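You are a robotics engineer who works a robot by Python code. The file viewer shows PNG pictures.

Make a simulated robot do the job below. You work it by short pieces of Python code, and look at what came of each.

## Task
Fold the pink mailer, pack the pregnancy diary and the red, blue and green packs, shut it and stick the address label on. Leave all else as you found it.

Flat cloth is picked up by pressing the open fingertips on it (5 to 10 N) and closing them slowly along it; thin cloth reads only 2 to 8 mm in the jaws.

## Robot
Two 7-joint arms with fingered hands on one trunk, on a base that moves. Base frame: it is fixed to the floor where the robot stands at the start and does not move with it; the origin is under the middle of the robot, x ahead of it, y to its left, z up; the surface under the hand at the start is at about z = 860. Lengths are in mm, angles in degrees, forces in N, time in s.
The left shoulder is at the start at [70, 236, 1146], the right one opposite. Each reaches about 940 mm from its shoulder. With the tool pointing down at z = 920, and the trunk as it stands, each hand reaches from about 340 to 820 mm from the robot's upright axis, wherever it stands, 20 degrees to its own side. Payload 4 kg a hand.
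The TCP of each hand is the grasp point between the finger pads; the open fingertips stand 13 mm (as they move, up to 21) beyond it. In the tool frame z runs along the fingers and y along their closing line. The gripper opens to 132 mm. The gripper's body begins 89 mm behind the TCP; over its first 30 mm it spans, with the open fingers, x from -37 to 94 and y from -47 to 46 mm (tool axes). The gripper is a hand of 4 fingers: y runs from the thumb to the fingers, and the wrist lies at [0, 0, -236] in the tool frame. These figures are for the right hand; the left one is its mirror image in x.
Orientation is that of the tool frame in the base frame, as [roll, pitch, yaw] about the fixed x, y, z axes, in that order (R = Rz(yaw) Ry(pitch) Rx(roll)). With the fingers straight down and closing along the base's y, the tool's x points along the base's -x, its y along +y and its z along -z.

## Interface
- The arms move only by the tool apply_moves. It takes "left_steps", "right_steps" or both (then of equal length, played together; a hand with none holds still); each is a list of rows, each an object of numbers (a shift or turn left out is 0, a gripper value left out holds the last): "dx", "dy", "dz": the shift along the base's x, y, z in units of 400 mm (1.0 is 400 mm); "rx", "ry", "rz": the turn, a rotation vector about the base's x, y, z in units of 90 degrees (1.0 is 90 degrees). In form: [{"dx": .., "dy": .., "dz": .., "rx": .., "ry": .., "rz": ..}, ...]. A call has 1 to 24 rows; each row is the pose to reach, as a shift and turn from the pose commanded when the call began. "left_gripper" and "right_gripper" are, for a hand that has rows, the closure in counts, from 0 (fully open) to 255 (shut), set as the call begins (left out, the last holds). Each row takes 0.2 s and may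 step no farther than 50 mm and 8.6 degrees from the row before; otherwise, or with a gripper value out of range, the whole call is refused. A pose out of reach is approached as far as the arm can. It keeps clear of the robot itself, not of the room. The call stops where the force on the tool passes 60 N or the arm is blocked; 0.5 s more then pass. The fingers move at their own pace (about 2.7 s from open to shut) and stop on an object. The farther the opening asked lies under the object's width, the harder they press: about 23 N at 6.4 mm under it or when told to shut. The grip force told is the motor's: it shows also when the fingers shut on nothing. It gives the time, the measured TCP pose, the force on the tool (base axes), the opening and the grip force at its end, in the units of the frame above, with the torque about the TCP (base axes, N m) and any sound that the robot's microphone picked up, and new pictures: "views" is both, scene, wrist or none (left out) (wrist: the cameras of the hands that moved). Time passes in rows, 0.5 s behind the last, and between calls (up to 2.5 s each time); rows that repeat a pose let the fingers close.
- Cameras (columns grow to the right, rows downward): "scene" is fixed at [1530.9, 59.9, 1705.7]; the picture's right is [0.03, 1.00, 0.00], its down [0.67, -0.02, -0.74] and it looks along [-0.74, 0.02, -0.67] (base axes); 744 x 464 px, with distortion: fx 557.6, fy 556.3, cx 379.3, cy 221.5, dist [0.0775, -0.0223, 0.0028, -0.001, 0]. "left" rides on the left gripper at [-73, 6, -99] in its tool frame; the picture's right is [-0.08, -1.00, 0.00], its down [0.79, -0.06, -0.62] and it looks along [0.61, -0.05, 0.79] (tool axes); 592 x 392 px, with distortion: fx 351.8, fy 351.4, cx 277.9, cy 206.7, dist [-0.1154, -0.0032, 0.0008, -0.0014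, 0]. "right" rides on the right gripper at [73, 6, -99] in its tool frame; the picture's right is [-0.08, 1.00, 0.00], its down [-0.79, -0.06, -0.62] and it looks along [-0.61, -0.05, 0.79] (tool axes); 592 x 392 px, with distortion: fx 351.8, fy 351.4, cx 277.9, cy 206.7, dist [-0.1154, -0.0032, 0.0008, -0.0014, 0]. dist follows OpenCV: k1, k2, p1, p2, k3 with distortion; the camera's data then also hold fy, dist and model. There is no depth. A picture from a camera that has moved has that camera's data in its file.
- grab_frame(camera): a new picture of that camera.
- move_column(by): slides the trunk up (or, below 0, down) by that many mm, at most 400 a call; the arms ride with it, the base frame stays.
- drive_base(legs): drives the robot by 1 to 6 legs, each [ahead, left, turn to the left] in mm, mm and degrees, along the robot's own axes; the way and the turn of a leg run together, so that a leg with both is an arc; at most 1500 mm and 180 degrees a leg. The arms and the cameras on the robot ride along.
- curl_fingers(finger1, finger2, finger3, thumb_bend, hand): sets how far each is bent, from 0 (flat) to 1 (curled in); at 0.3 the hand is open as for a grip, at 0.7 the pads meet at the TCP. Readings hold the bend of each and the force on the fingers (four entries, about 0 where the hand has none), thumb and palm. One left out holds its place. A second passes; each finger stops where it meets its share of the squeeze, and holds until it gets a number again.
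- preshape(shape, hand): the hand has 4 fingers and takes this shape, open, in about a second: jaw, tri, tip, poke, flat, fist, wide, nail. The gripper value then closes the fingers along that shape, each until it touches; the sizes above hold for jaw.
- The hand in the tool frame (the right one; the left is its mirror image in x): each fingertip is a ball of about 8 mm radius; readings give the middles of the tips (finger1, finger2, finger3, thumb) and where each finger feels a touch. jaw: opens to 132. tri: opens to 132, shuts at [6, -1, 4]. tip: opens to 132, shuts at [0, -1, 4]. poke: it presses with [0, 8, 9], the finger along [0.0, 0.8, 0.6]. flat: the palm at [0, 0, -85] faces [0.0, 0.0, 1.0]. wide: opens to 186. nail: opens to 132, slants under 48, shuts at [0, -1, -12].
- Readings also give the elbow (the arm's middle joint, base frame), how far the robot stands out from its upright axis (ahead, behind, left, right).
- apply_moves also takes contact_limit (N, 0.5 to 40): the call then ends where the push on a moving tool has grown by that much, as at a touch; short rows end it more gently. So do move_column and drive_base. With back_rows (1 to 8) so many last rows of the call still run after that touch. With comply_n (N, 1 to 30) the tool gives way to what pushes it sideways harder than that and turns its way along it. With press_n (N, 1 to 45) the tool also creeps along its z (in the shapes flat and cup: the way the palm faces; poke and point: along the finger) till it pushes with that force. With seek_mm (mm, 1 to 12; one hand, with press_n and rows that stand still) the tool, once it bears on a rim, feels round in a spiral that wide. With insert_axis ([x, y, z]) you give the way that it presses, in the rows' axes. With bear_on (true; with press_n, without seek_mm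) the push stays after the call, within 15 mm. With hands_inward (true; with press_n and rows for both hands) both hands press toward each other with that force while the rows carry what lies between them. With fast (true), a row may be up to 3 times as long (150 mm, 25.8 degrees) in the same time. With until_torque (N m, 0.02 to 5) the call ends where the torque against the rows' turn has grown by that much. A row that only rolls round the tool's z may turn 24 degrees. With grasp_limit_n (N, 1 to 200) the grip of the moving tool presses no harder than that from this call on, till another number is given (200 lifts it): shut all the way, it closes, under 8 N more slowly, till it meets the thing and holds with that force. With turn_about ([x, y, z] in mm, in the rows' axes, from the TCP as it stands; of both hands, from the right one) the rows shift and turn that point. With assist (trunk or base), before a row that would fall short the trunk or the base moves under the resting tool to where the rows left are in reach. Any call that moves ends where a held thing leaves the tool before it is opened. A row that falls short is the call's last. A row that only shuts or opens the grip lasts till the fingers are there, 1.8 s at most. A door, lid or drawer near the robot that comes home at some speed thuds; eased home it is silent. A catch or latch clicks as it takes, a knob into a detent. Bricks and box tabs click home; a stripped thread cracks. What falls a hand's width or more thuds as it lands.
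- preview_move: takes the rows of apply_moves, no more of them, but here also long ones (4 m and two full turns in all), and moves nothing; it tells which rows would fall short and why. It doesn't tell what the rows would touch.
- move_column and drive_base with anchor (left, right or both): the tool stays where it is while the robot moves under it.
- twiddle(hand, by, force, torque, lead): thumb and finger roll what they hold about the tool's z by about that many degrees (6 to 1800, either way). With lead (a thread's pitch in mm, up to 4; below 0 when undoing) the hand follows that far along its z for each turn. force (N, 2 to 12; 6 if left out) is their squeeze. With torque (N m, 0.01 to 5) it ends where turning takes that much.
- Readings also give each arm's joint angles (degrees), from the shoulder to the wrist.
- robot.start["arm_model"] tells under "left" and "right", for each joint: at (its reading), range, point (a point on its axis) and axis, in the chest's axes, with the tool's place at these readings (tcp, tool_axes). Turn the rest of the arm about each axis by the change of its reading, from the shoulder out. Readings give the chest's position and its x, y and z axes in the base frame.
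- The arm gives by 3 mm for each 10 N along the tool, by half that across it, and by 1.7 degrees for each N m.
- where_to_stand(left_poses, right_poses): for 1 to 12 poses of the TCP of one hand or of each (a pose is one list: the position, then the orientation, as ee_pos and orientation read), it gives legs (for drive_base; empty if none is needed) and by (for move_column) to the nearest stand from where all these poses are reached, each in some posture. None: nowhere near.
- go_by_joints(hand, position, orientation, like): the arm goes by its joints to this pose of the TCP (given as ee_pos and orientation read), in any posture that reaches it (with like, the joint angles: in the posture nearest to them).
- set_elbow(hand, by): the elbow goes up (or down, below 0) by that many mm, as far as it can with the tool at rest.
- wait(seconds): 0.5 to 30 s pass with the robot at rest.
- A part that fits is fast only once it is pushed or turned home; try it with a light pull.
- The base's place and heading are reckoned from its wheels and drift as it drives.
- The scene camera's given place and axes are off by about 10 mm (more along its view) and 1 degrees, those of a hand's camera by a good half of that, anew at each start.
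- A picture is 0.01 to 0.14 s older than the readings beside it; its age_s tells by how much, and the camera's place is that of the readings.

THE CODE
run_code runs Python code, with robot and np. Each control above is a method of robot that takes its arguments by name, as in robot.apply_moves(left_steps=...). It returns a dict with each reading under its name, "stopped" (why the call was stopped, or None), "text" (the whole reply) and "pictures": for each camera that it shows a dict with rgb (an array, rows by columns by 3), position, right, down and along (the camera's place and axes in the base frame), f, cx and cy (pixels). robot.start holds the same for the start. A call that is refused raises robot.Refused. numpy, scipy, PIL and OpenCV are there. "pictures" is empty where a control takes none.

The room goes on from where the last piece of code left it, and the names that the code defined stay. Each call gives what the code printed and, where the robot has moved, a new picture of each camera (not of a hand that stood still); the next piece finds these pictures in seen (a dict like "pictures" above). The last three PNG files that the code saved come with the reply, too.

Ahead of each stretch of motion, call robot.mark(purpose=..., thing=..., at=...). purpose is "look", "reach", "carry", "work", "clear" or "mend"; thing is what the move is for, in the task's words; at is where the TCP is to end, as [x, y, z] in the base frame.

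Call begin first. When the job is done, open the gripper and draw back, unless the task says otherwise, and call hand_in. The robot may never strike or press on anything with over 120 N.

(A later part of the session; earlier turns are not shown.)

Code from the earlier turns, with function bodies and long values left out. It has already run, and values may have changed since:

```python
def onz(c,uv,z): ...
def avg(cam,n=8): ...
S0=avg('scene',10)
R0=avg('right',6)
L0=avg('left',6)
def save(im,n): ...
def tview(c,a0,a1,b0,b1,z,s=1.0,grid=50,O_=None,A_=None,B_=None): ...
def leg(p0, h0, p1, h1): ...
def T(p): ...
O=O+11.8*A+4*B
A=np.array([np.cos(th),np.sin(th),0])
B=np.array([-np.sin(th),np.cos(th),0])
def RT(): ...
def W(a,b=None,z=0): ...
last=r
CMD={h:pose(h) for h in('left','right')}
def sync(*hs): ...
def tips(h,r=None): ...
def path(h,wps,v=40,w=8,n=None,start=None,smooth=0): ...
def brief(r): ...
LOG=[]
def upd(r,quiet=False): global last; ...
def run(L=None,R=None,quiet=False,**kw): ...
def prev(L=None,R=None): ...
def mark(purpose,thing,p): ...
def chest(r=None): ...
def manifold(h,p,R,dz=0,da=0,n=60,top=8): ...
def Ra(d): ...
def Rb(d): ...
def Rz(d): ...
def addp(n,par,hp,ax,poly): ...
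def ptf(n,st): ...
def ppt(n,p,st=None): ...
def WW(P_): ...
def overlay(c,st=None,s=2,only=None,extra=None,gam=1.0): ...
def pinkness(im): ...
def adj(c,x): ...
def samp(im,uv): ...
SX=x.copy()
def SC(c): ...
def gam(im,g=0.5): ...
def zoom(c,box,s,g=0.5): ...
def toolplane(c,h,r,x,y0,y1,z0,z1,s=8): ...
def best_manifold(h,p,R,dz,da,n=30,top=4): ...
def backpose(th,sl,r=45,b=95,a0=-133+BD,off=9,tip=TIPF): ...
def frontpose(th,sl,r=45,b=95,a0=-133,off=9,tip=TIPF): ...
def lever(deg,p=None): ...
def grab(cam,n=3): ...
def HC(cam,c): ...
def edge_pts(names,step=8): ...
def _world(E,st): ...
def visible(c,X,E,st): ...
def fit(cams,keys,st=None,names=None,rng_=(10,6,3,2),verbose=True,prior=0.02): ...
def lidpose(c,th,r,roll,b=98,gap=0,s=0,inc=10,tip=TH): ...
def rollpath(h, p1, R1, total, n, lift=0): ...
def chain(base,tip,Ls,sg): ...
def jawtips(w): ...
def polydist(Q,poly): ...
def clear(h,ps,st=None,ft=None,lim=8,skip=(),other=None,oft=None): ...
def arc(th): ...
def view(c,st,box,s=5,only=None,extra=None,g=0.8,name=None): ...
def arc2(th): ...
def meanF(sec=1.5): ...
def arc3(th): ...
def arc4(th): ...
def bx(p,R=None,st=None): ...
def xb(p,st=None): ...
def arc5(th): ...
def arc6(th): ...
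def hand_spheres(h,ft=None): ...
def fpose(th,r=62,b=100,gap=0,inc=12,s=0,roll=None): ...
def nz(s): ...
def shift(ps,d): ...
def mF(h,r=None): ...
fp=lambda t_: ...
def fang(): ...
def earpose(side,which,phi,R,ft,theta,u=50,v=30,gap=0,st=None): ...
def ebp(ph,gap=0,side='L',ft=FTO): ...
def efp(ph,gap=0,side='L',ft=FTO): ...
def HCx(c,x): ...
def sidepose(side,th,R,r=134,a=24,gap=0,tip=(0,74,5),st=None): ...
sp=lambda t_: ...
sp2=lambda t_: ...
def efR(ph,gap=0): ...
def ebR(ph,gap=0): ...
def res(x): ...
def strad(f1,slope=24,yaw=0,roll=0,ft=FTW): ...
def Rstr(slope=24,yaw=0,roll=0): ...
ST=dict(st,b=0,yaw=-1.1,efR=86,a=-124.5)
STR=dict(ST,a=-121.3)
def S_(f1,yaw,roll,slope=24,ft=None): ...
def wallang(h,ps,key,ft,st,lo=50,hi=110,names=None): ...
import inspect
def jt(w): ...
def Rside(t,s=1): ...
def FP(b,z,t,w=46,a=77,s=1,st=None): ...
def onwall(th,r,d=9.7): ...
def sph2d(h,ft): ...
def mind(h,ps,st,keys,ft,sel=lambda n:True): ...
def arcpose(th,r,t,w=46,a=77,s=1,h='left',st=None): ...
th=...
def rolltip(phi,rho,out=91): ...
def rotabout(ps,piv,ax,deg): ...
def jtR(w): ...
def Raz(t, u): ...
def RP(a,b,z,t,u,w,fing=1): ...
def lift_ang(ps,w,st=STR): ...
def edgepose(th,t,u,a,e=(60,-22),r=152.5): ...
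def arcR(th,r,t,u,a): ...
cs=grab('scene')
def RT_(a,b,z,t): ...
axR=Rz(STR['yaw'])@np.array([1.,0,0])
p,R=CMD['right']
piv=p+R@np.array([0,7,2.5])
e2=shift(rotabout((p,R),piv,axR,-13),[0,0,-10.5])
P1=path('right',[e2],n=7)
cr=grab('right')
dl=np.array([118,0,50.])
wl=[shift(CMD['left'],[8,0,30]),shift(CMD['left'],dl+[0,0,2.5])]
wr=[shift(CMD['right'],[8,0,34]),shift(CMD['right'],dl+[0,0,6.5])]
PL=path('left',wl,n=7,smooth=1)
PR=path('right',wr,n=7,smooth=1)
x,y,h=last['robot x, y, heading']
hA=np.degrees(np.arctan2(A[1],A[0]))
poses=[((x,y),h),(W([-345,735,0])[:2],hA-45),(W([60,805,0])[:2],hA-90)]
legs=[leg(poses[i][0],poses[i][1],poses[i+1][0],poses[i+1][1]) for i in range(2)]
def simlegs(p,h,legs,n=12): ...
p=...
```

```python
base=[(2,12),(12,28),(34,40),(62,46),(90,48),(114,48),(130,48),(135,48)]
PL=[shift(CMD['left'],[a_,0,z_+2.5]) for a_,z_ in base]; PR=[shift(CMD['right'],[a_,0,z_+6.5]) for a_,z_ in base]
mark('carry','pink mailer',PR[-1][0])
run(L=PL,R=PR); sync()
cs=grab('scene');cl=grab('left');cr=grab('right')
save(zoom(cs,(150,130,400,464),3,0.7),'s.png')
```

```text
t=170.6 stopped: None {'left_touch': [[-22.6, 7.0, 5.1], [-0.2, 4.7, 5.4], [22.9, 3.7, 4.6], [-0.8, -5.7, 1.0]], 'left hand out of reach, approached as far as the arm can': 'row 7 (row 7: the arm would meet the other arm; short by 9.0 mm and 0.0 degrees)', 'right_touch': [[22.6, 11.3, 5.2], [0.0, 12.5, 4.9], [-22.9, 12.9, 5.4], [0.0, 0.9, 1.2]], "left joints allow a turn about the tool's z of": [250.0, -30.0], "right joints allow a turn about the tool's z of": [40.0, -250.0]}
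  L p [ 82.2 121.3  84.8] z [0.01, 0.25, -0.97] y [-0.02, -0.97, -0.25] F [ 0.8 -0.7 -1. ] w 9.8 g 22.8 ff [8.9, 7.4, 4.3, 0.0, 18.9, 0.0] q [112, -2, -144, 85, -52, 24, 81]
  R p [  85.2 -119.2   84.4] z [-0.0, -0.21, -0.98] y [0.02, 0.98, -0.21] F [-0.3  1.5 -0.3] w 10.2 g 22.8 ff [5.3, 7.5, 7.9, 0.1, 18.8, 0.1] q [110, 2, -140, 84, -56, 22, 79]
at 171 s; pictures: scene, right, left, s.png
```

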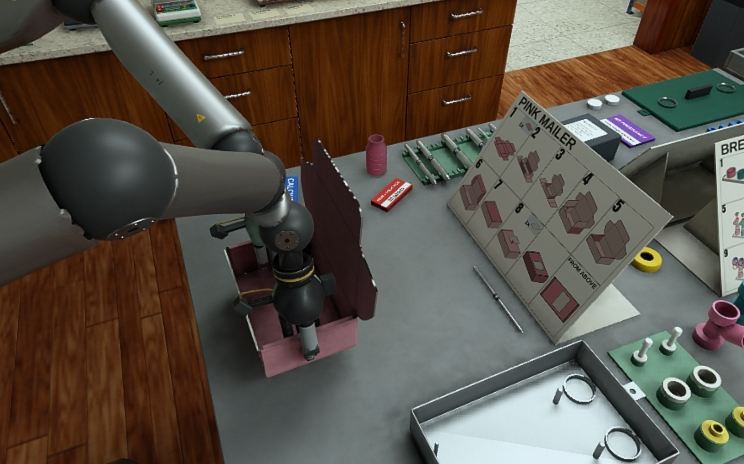

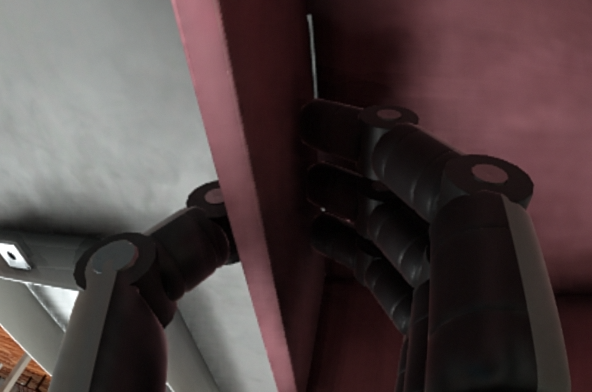

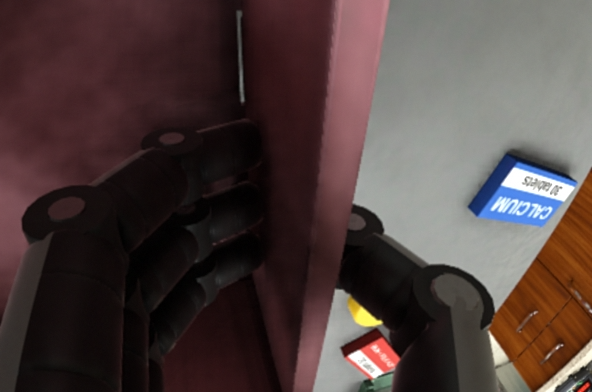

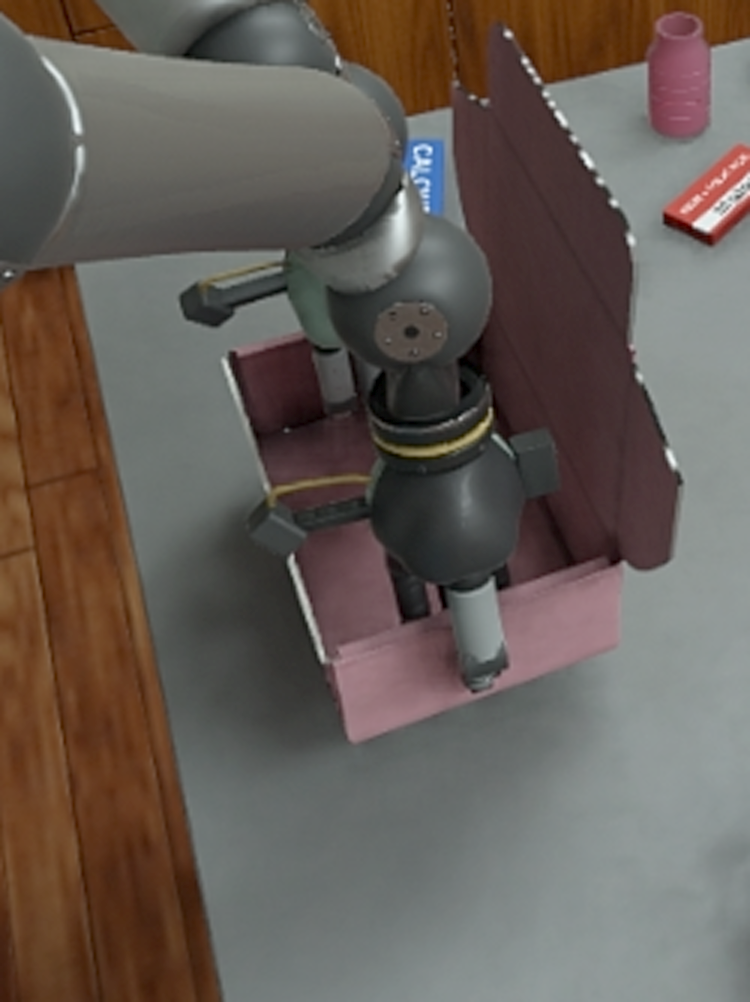

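```python
x,y,h=last['robot x, y, heading']
poses=[((x,y),h),(W([-345,735,0])[:2],hA-45),(W([60,799,0])[:2],hA-90)]
legs=[leg(poses[i][0],poses[i][1],poses[i+1][0],poses[i+1][1]) for i in range(2)]; print(legs)
mark('carry','pink mailer',[-59,227,84])
r=upd(robot.drive_base(legs=legs)); print(r['robot x, y, heading'],T([*r['robot x, y, heading'][:2],860]))
print([l for l in r['text'].split('\n') if 'leg' in l or 'bump' in l])
cs=grab('scene');cl=grab('left');cr=grab('right')
save(zoom(cs,(0,0,744,464),2,0.8),'s.png');save(zoom(cl,(0,0,592,392),2,0.8),'l.png');save(zoom(cr,(0,0,592,392),2,0.8),'r.png')
```

```text
[[-153.9, 753.3, -45.02], [98.4, 409.1, -45.0]]
t=176.8 stopped: None {'left_touch': [[-22.9, 7.4, 3.9], [-0.2, 5.3, 5.0], [22.4, 4.4, 5.5], [0.9, -5.1, 1.5]], 'right_touch': [[23.1, 9.4, 5.6], [0.0, 12.1, 4.6], [-23.1, 12.9, 4.7], [0.6, 1.0, 0.9]]}
  L p [177.9 239.3  84.6] z [0.25, -0.01, -0.97] y [-0.97, 0.02, -0.25] F [-2.3 -0.9  0.5] w 9.4 g 23.2 ff [9.3, 6.7, 4.9, 0.0, 18.9, 0.0] q [112, -2, -144, 85, -52, 24, 82]
  R p [-63.  236.6  83.4] z [-0.21, 0.0, -0.98] y [0.98, -0.02, -0.21] F [ 2.4  1.1 -0.6] w 9.8 g 23.1 ff [5.3, 7.7, 7.4, 0.0, 18.3, 0.0] q [110, 2, -140, 84, -56, 22, 79]
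[125.9, -381.0, 21.0] [ 59.3 809.1   0. ]
[]
at 177 s; pictures: scene, right, left, s.png, l.png, r.png
```

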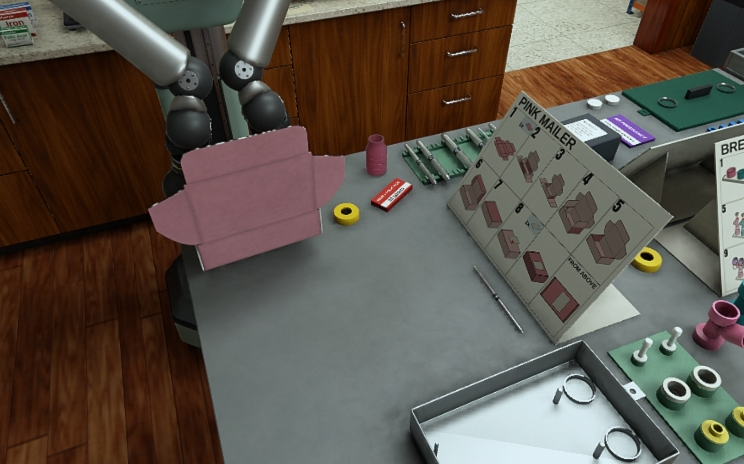

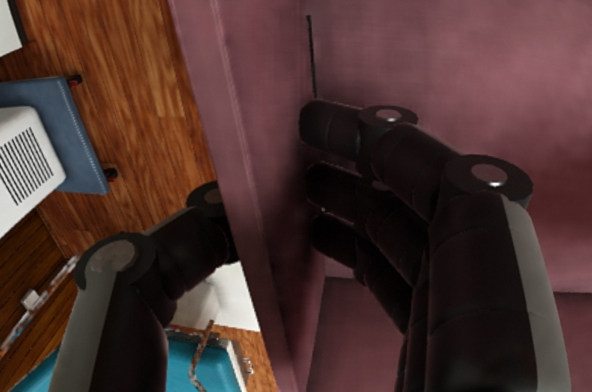

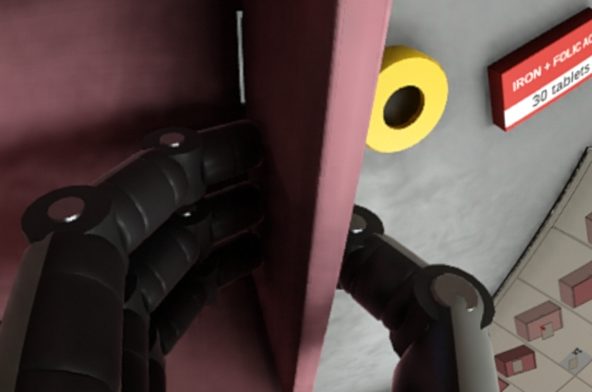

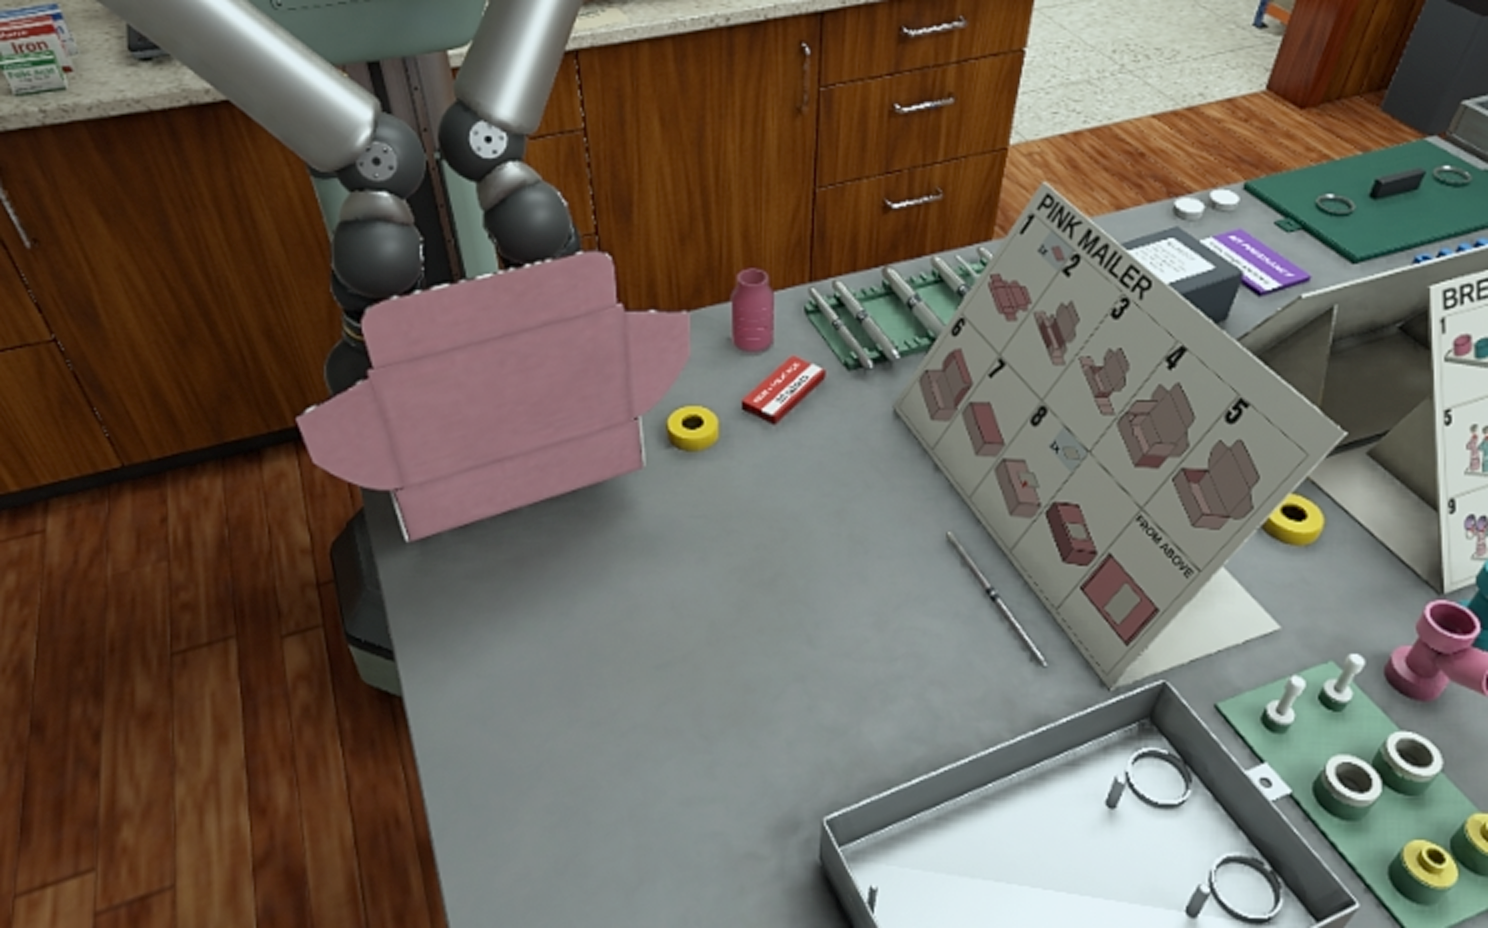

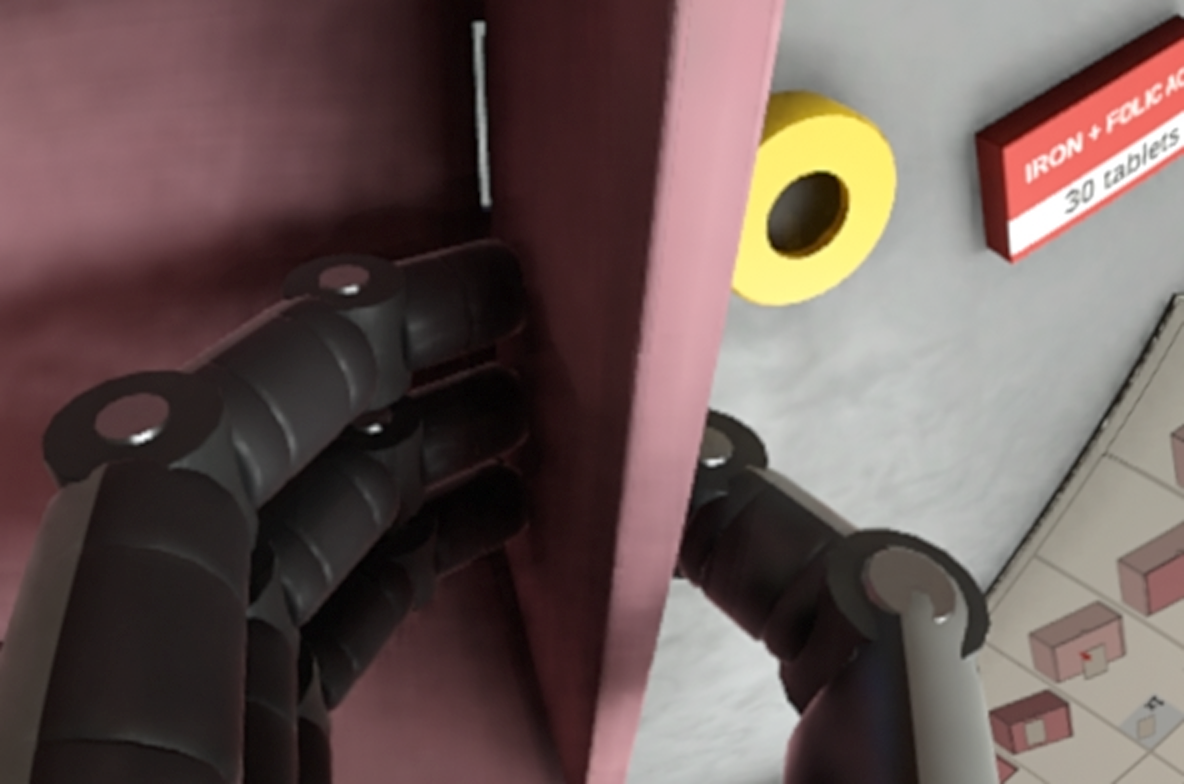

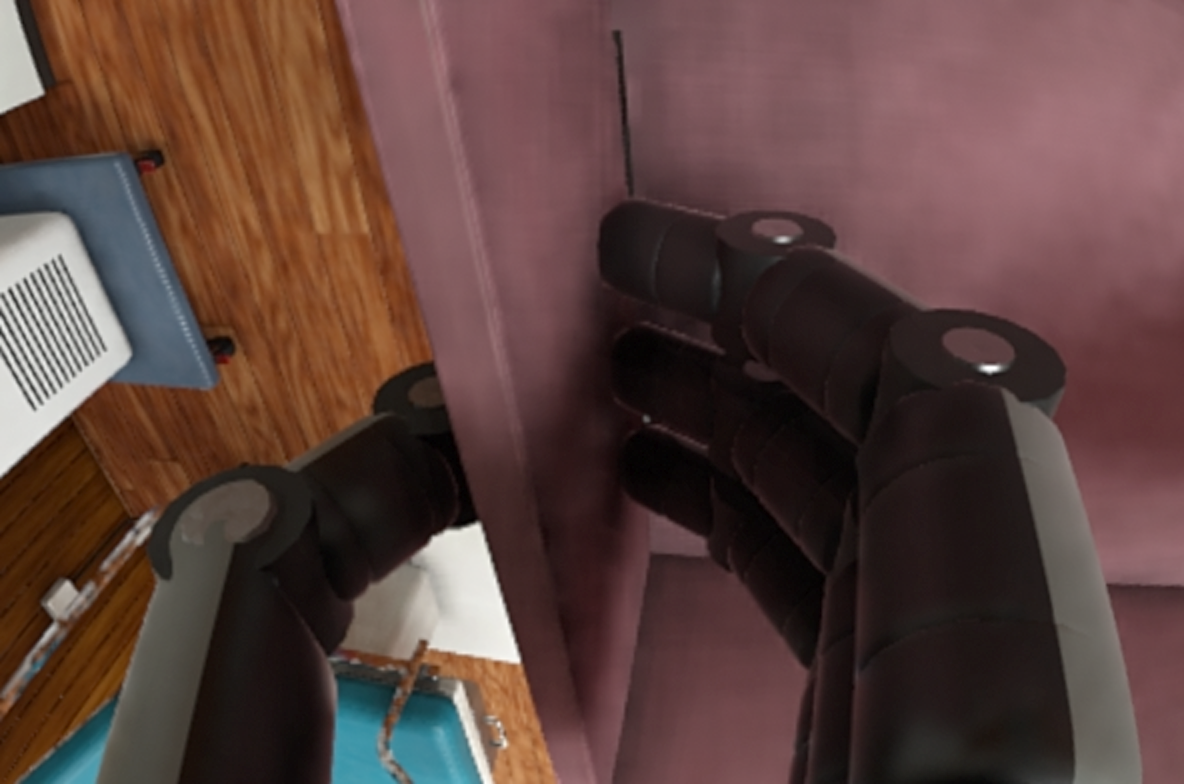

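```python
STo=dict(ST,a=57,b=316,yaw=-90.5,z=51,front=88,back=88,outL=90,topL=90,inL=90,outR=90,topR=90,inR=90,efL=90,ebL=90,efR=90,ebR=90,lid=0,tuck=0)
cs=grab('scene',6)
best=None
for da in (-15,0,15):
  for db in(-15,0,15):
    s=fit([cs],['a','b','yaw','back','lid'],dict(STo,a=57+da,b=316+db),rng_=(12,7,4,2),names=['back','lid','tuck','dfL','dfR','outL','outR'])
s1=fit([cs],['a','b','yaw','z','back','lid'],s,rng_=(7,4,2),names=['back','lid','tuck','dfL','dfR','outL','outR'])
view(cs,s1,(130,110,380,300),s=3,name='s.png')
# blue/red/tape from start picture (true frame)
S0c=SC(S0)
save(np.hstack([tview(S0c,-100,520,150,500,20,s=2.0)]),'t.png')
save(np.hstack([tview(cl,100,520,150,500,20,s=2.0)]),'l.png')
```

```text
{'a': 63.6, 'b': 311.0, 'yaw': -86.3, 'back': 86.4, 'lid': -2.3} n 301 med 0.2
{'a': 63.3, 'b': 311.0, 'yaw': -86.3, 'back': 86.4, 'lid': -2.2} n 292 med 0.22
{'a': 42.7, 'b': 309.5, 'yaw': -86.7, 'back': 86.5, 'lid': -2.3} n 161 med 0.15
{'a': 63.5, 'b': 311.0, 'yaw': -86.3, 'back': 86.4, 'lid': -2.2} n 301 med 0.2
{'a': 63.6, 'b': 311.0, 'yaw': -86.3, 'back': 86.4, 'lid': -2.2} n 301 med 0.2
{'a': 63.5, 'b': 311.1, 'yaw': -86.3, 'back': 86.4, 'lid': -2.2} n 300 med 0.2
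{'a': 63.6, 'b': 311.0, 'yaw': -86.3, 'back': 86.4, 'lid': -2.2} n 301 med 0.2
{'a': 63.6, 'b': 311.0, 'yaw': -86.3, 'back': 86.4, 'lid': -2.2} n 301 med 0.2
{'a': 63.6, 'b': 311.0, 'yaw': -86.3, 'back': 86.4, 'lid': -2.3} n 301 med 0.2
{'a': 66.0, 'b': 319.5, 'yaw': -86.8, 'z': 42.6, 'back': 87.0, 'lid': -2.3} n 322 med 0.22
at 177 s; pictures: s.png, t.png, l.png
```

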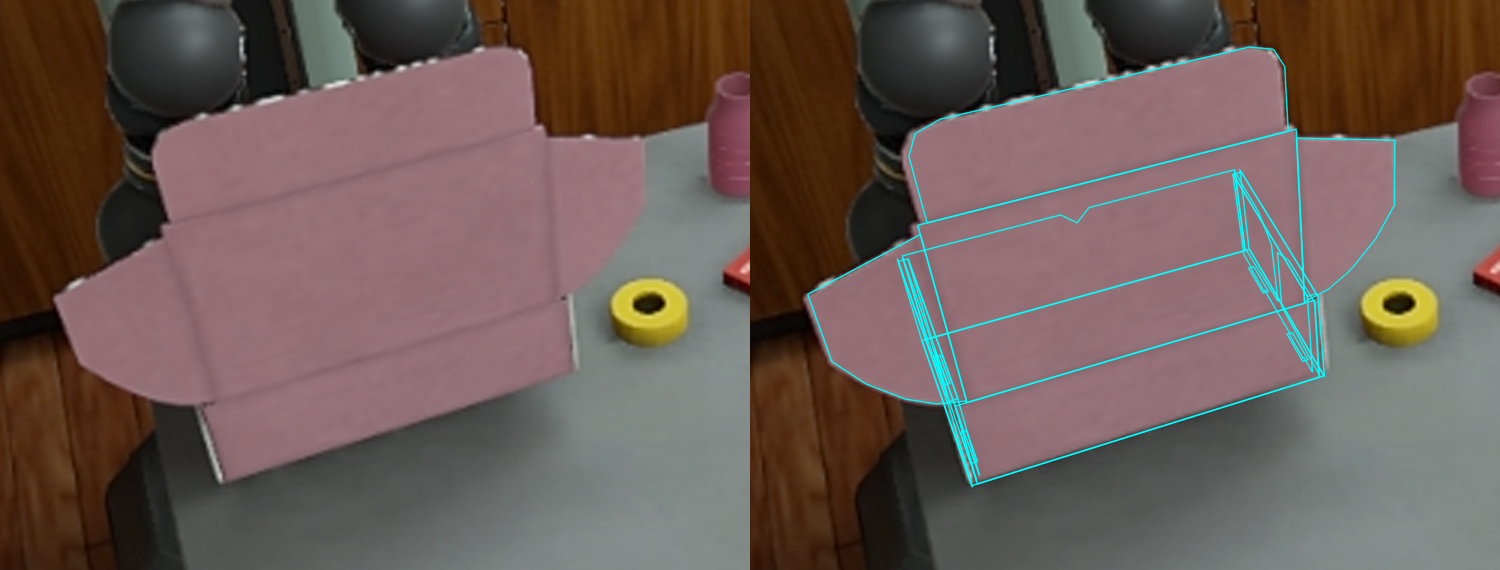

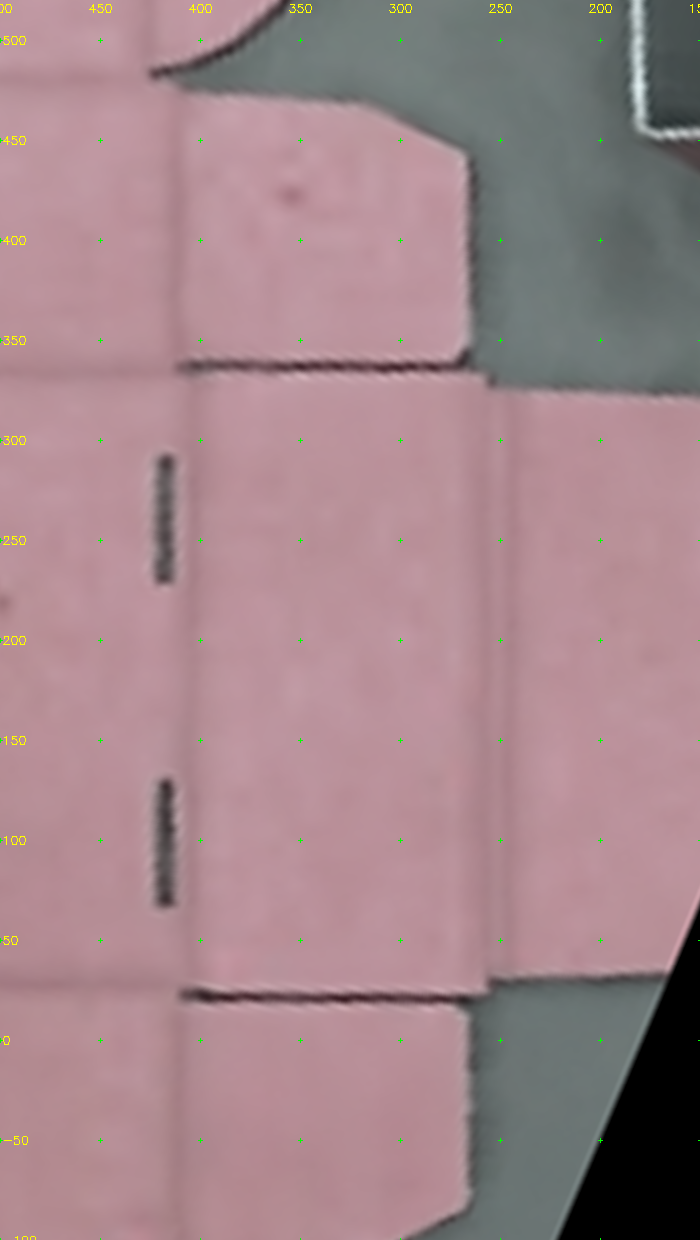

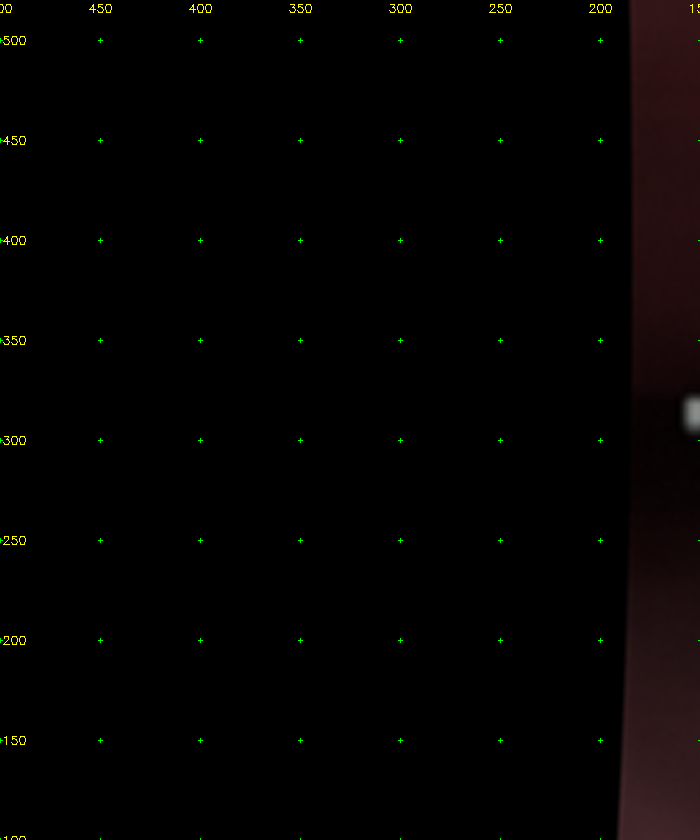

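```python
a_=tview(S0c,-100,520,150,500,880,s=1.6); b_=tview(cl,-100,520,150,500,880,s=1.6); c_=tview(HC('right',R0),-100,520,150,500,880,s=1.6)
save(np.hstack([a_,b_,c_]),'t.png')
```

```text
at 177 s; pictures: t.png
```

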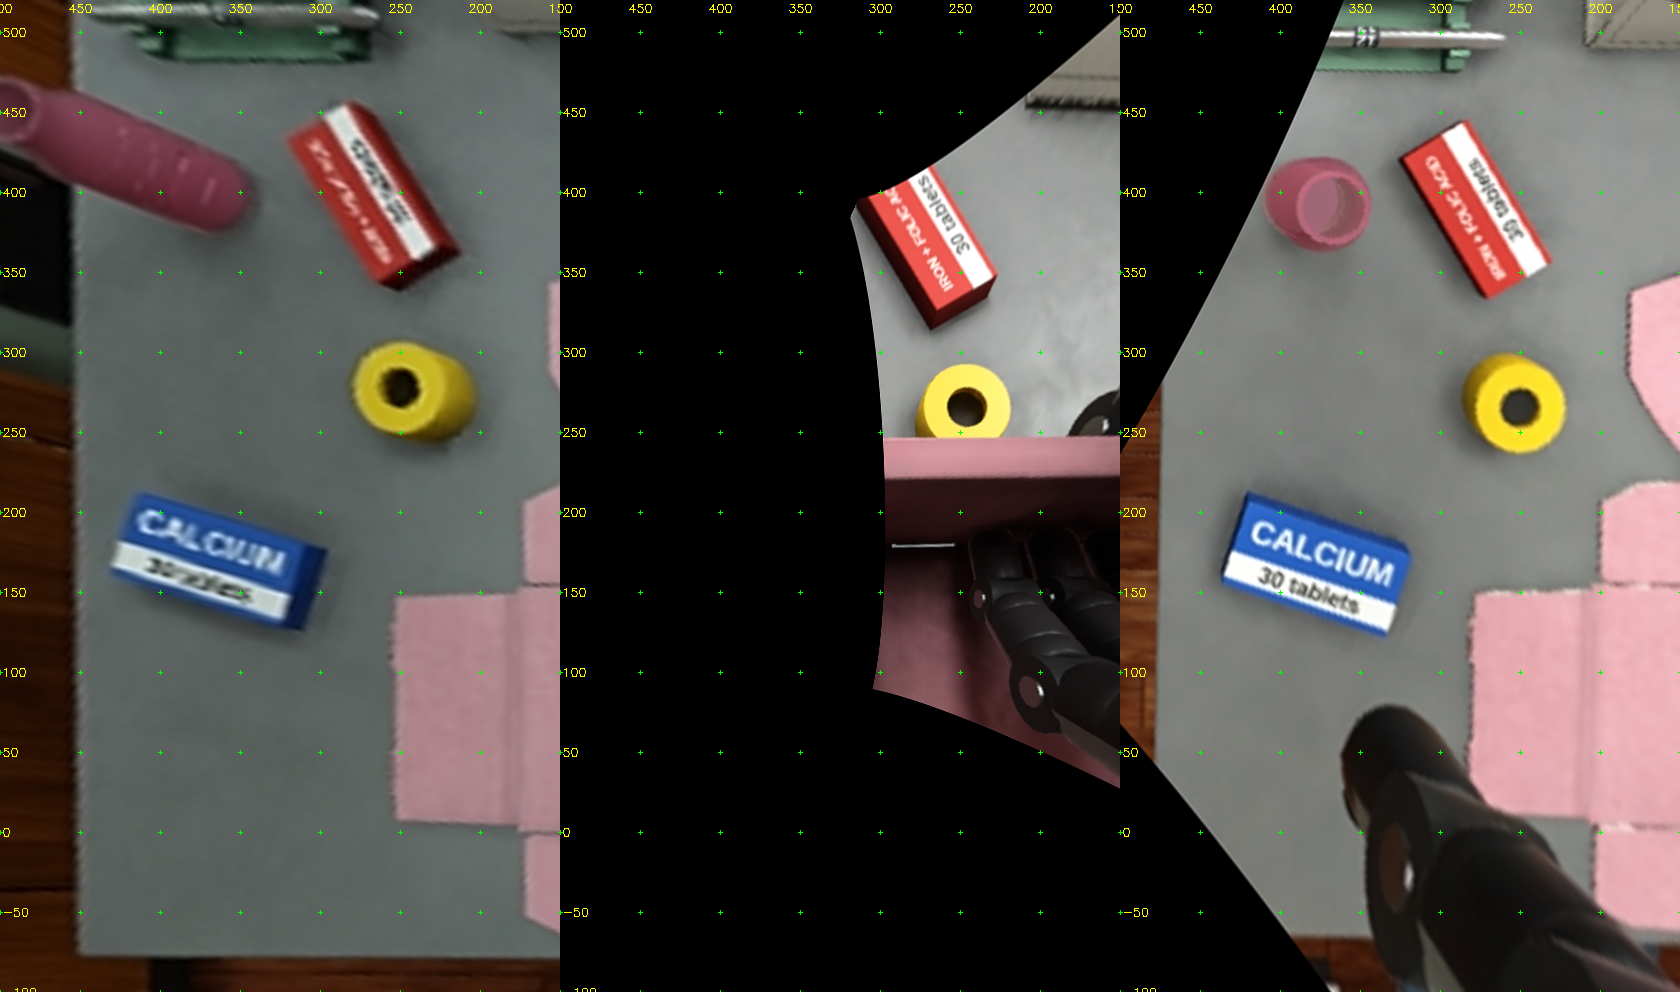

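```python
O_old,A_old,B_old=O.copy(),A.copy(),B.copy()
Onew=W([60,400,0]); Onew[2]=0
O=Onew; A,B=-B_old,A_old.copy()
sync()
brief(last); print(chest()[0])
PL=[shift(CMD['left'],d) for d in([10,0,-4],[20,0,-14],[25,0,-28],[25,0,-40],[25,0,-47])]
PR=[shift(CMD['right'],d) for d in([10,0,-4],[20,0,-14],[25,0,-28],[25,0,-40],[25,0,-47])]
prev(L=PL,R=PR)
```

```text
t=176.8 stopped: None {'left_touch': [[-22.9, 7.4, 3.9], [-0.2, 5.3, 5.0], [22.4, 4.4, 5.5], [0.9, -5.1, 1.5]], 'right_touch': [[23.1, 9.4, 5.6], [0.0, 12.1, 4.6], [-23.1, 12.9, 4.7], [0.6, 1.0, 0.9]]}
  L p [160.7 117.9  84.6] z [0.01, 0.25, -0.97] y [-0.02, -0.97, -0.25] F [ 0.9 -2.3  0.5] w 9.4 g 23.2 ff [9.3, 6.7, 4.9, 0.0, 18.9, 0.0] q [112, -2, -144, 85, -52, 24, 82]
  R p [ 163.4 -123.    83.4] z [-0.0, -0.21, -0.98] y [0.02, 0.98, -0.21] F [-1.1  2.4 -0.6] w 9.8 g 23.1 ff [5.3, 7.7, 7.4, 0.0, 18.3, 0.0] q [110, 2, -140, 84, -56, 22, 79]
[-404.2   -0.9  466.6]
left hand would fall short: row 3, 4 (row 3: the arm would meet the other arm; short by 13.0 mm and 0.0 degrees; another posture of the arm reaches the last pose; with assist the robot looks for a place from which the rows are in reach)
right hand would fall short: row 3 (row 3: the arm would meet the other arm; short by 9.0 mm and 0.0 degrees; another posture of the arm reaches the last pose; with assist the robot looks for a place from which the rows are in reach)
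left fingertips at the last pose, as now bent (base frame): [[620.0, -77.0, 891.0], [641.0, -68.0, 891.0], [662.0, -58.0, 891.0], [634.0, -47.0, 897.0]]
right fingertips at the last pose, as now bent (base frame): [[702.0, -278.0, 891.0], [723.0, -269.0, 890.0], [745.0, -260.0, 890.0], [731.0, -289.0, 896.0]]
at 177 s; pictures: scene
```

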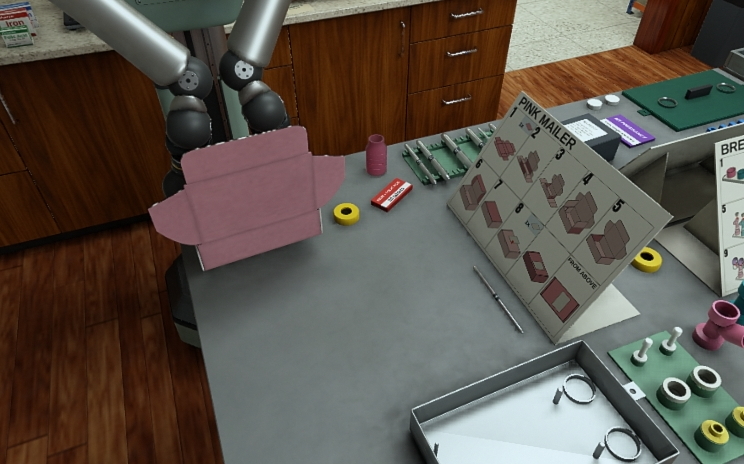

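```python
mark('carry','pink mailer',[188,-123,36])
r=upd(robot.drive_base(legs=[[25,4,0]]))
cs=grab('scene')
r=upd(robot.move_column(by=-52,contact_limit=4)); sync()
cs=grab('scene',5);cl=grab('left');cr=grab('right')
save(zoom(cs,(130,110,400,320),4,0.8),'s.png')
```

```text
t=178.3 stopped: None {'left_touch': [[-22.8, 7.0, 4.7], [0.5, 5.0, 5.0], [22.9, 4.2, 5.1], [0.2, -4.9, 0.9]], 'right_touch': [[22.9, 9.6, 4.6], [-0.1, 11.9, 5.0], [-22.8, 12.3, 5.0], [-0.2, 1.6, 0.4]]}
  L p [186.3 119.1  83.7] z [0.01, 0.25, -0.97] y [-0.02, -0.97, -0.25] F [ 1.  -1.3 -1. ] w 9.4 g 22.8 ff [8.5, 6.6, 5.4, 0.1, 18.9, 0.1] q [112, -2, -144, 85, -52, 24, 82]
  R p [ 188.9 -120.8   82.1] z [-0.0, -0.21, -0.98] y [0.01, 0.98, -0.21] F [-1.2  2.6  0.5] w 9.9 g 22.7 ff [5.7, 7.4, 7.2, 0.0, 18.6, 0.0] q [110, 2, -140, 84, -56, 22, 79]
t=181.8 stopped: the force on the tool changed by as much as was asked; the commanded pose is now the measured one {'left_touch': [[-22.6, 5.7, 4.6], [-0.6, 5.4, 5.2], [23.0, 3.9, 5.1], [0.1, -4.7, 2.7]], 'right_touch': [[23.0, 10.4, 5.5], [0.2, 10.4, 5.5], [-23.0, 11.7, 4.8], [-0.2, 0.9, 1.8]]}
  L p [185.4 118.8  37.4] z [0.01, 0.24, -0.97] y [-0.01, -0.97, -0.24] F [ 0.4 -0.9 -0.6] w 9.7 g 23.2 ff [7.5, 6.2, 6.6, 0.1, 19.2, 0.0] q [112, -2, -144, 85, -52, 24, 81]
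  R p [ 186.5 -120.9   36.2] z [-0.0, -0.2, -0.98] y [0.01, 0.98, -0.2] F [-1.4  0.6  0.6] w 9.0 g 23.3 ff [5.3, 7.3, 8.1, 0.0, 19.9, 0.0] q [110, 2, -139, 84, -56, 22, 79]
at 182 s; pictures: scene, right, left, s.png
```

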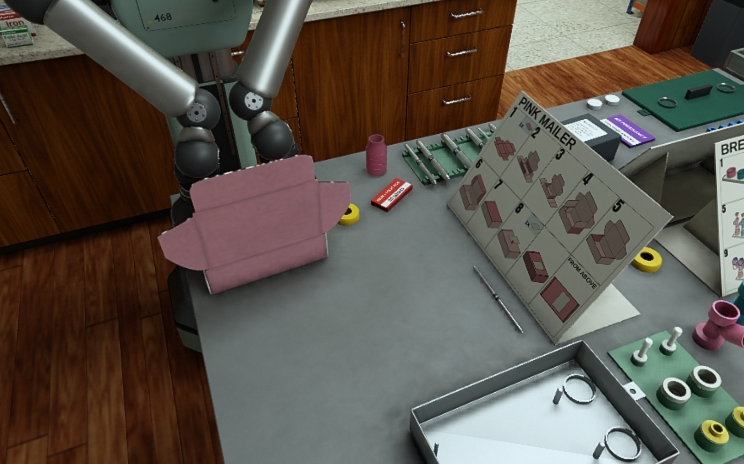

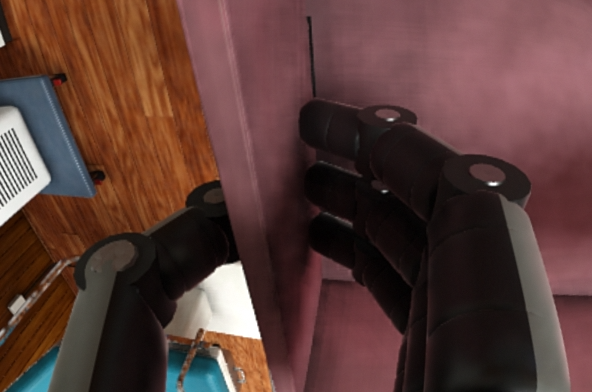

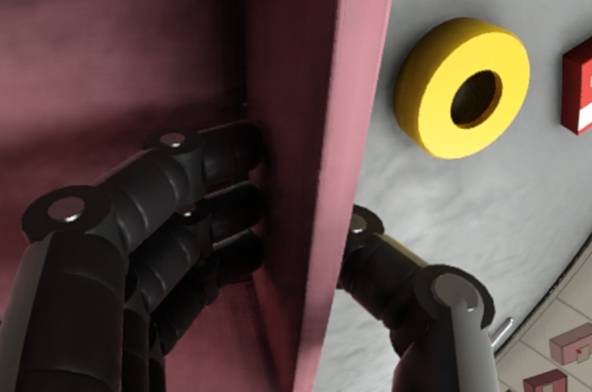

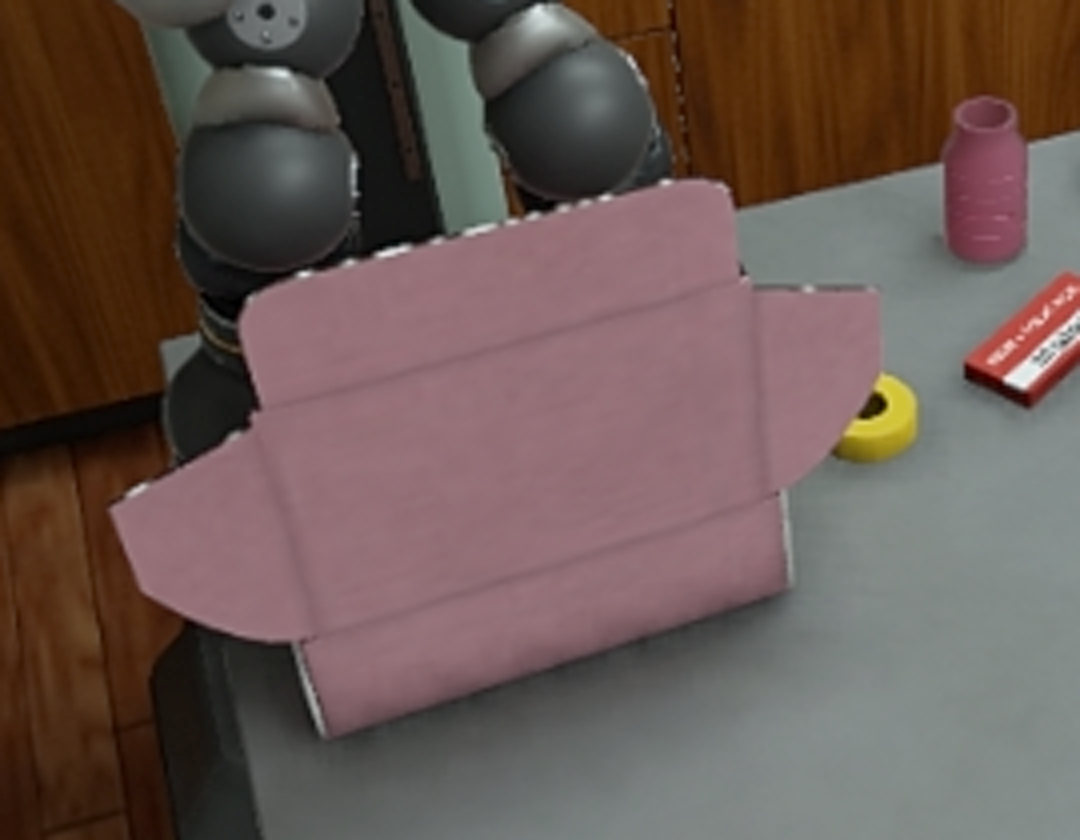

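```python
ST=dict(STo,a=108,b=-1.5,yaw=0.3,z=2.5,back=86.5,front=88,lid=-2,roll=0,pitch=0)
sT=fit([cs],['a','b','yaw','back','lid'],ST,rng_=(14,7,4,2),names=['back','lid','tuck','dfL','dfR','outL','outR'])
sT2=fit([cs],['a','b','yaw','z','back','lid'],sT,rng_=(7,4,2),names=['back','lid','tuck','dfL','dfR','outL','outR'])
for c,n in((cl,'L'),(cr,'R')):
    print(n,[xb(T(onz(c,u,863.6)[0])).round(1).tolist() for u in ({'L':[(243,105),(250,283),(200,292)],'R':[(309,16),(315,97),(322,279),(590,296)]}[n])])
print([xb(x).round(1).tolist() for x in tips('left')],[xb(x).round(1).tolist() for x in tips('right')])
save(overlay(cl,ST,gam=0.6),'l.png');save(overlay(cr,ST,gam=0.8),'r.png')
```

```text
{'a': 109.9, 'b': 6.5, 'yaw': 3.2, 'back': 86.7, 'lid': -1.2} n 312 med 0.16
{'a': 105.3, 'b': 7.9, 'yaw': 3.0, 'z': -2.3, 'back': 87.0, 'lid': -1.2} n 320 med 0.2
L [[52.4, 118.2, 3.6], [155.7, 119.5, 3.6], [156.4, 91.9, 3.6]]
R [[26.3, -109.6, 3.6], [55.1, -108.9, 3.6], [158.3, -108.5, 3.6], [157.0, 36.2, 3.6]]
[[55.2, 109.6, 31.5], [77.9, 110.2, 32.1], [101.0, 111.5, 31.0], [78.9, 132.4, 37.8]] [[55.2, -104.9, 28.6], [77.8, -104.4, 28.6], [101.2, -102.6, 29.8], [77.6, -124.4, 34.6]]
at 182 s; pictures: l.png, r.png
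```

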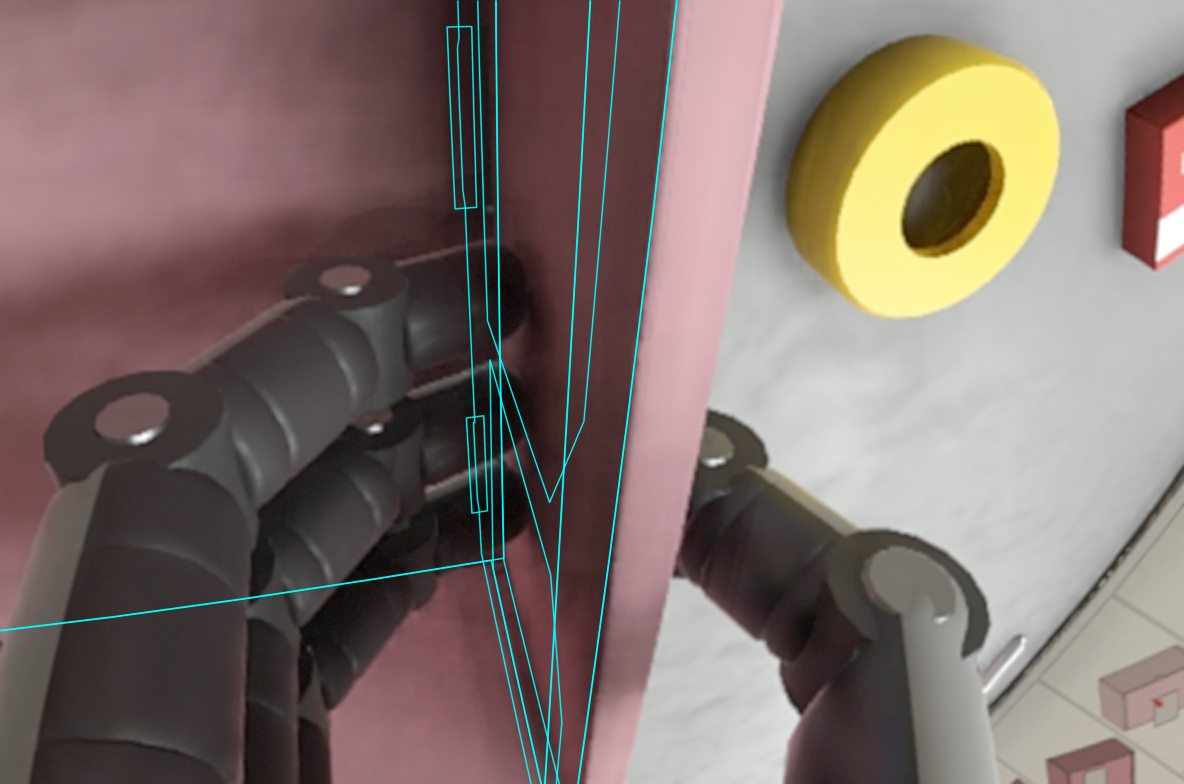

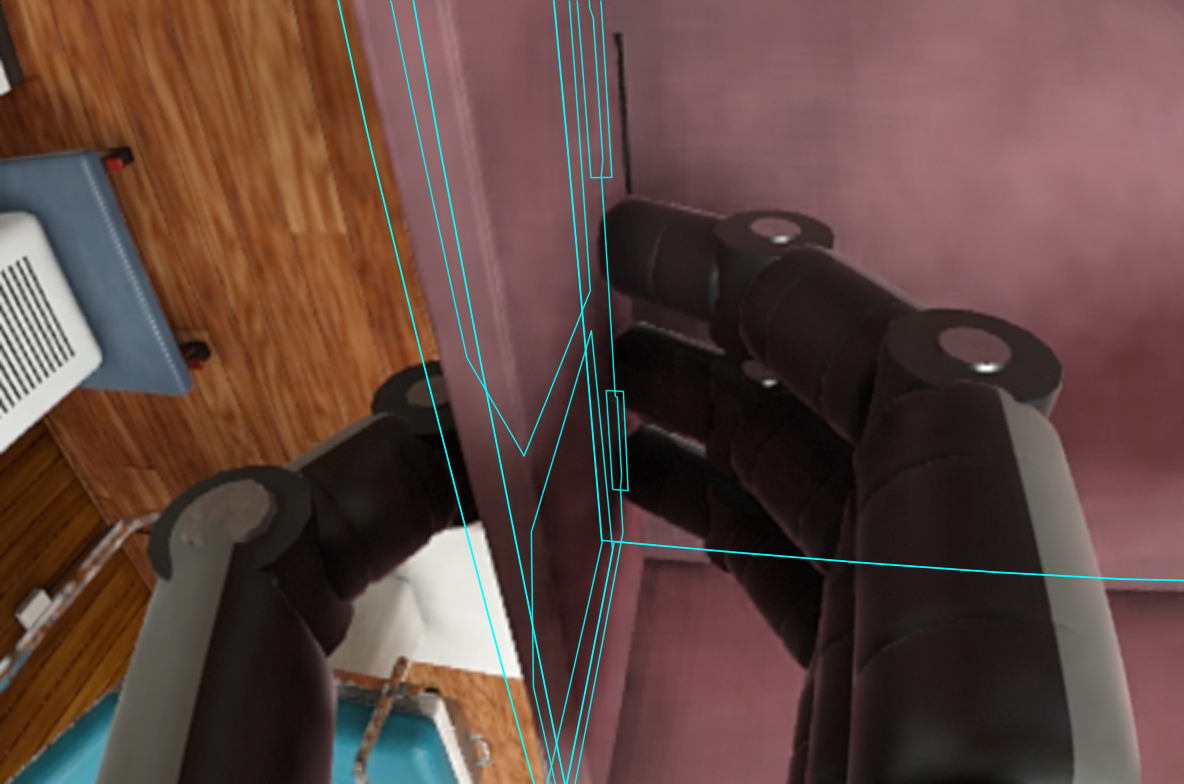

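```python
ST.update(a=111,b=2.8,yaw=1.0,back=87,lid=-1.2)
# drift: true(table frame) -> odometry(table frame)
DR=dict(rot=-2.2,c=np.array([109.9,6.5,0]),d=np.array([1.1,-3.7,0]))
def DRp(p): return (np.array(p,float)-DR['c'])@Rz(DR['rot']).T+DR['c']+DR['d']
def DRc(c):
    c=dict(c); Q=Rz(DR['rot']); c['position']=WW(DRp(T(c['position'])))
    for k in('right','down','along'): c[k]=Q@np.array(c[k],float)
    return c
def SC(c): return DRc(adj(c,SX))
cs=grab('scene',6)
print(fit([cs],['a','b','yaw'],ST,rng_=(4,2),names=['back','lid','tuck','dfL','dfR','outL','outR'],verbose=False)['yaw'])
L0c=DRc(HC('left',L0))
save(np.vstack([tview(cs,-150,330,560,1260,862,s=1.6),tview(L0c,-150,330,560,1260,880,s=1.6)]),'t.png')
save(zoom(cs,(520,70,700,170),8,0.8),'s.png')
print(T(L0c['position']))
```

```text
0.909752387463475
[179.2 673.7 296.5]
at 182 s; pictures: t.png, s.png
```

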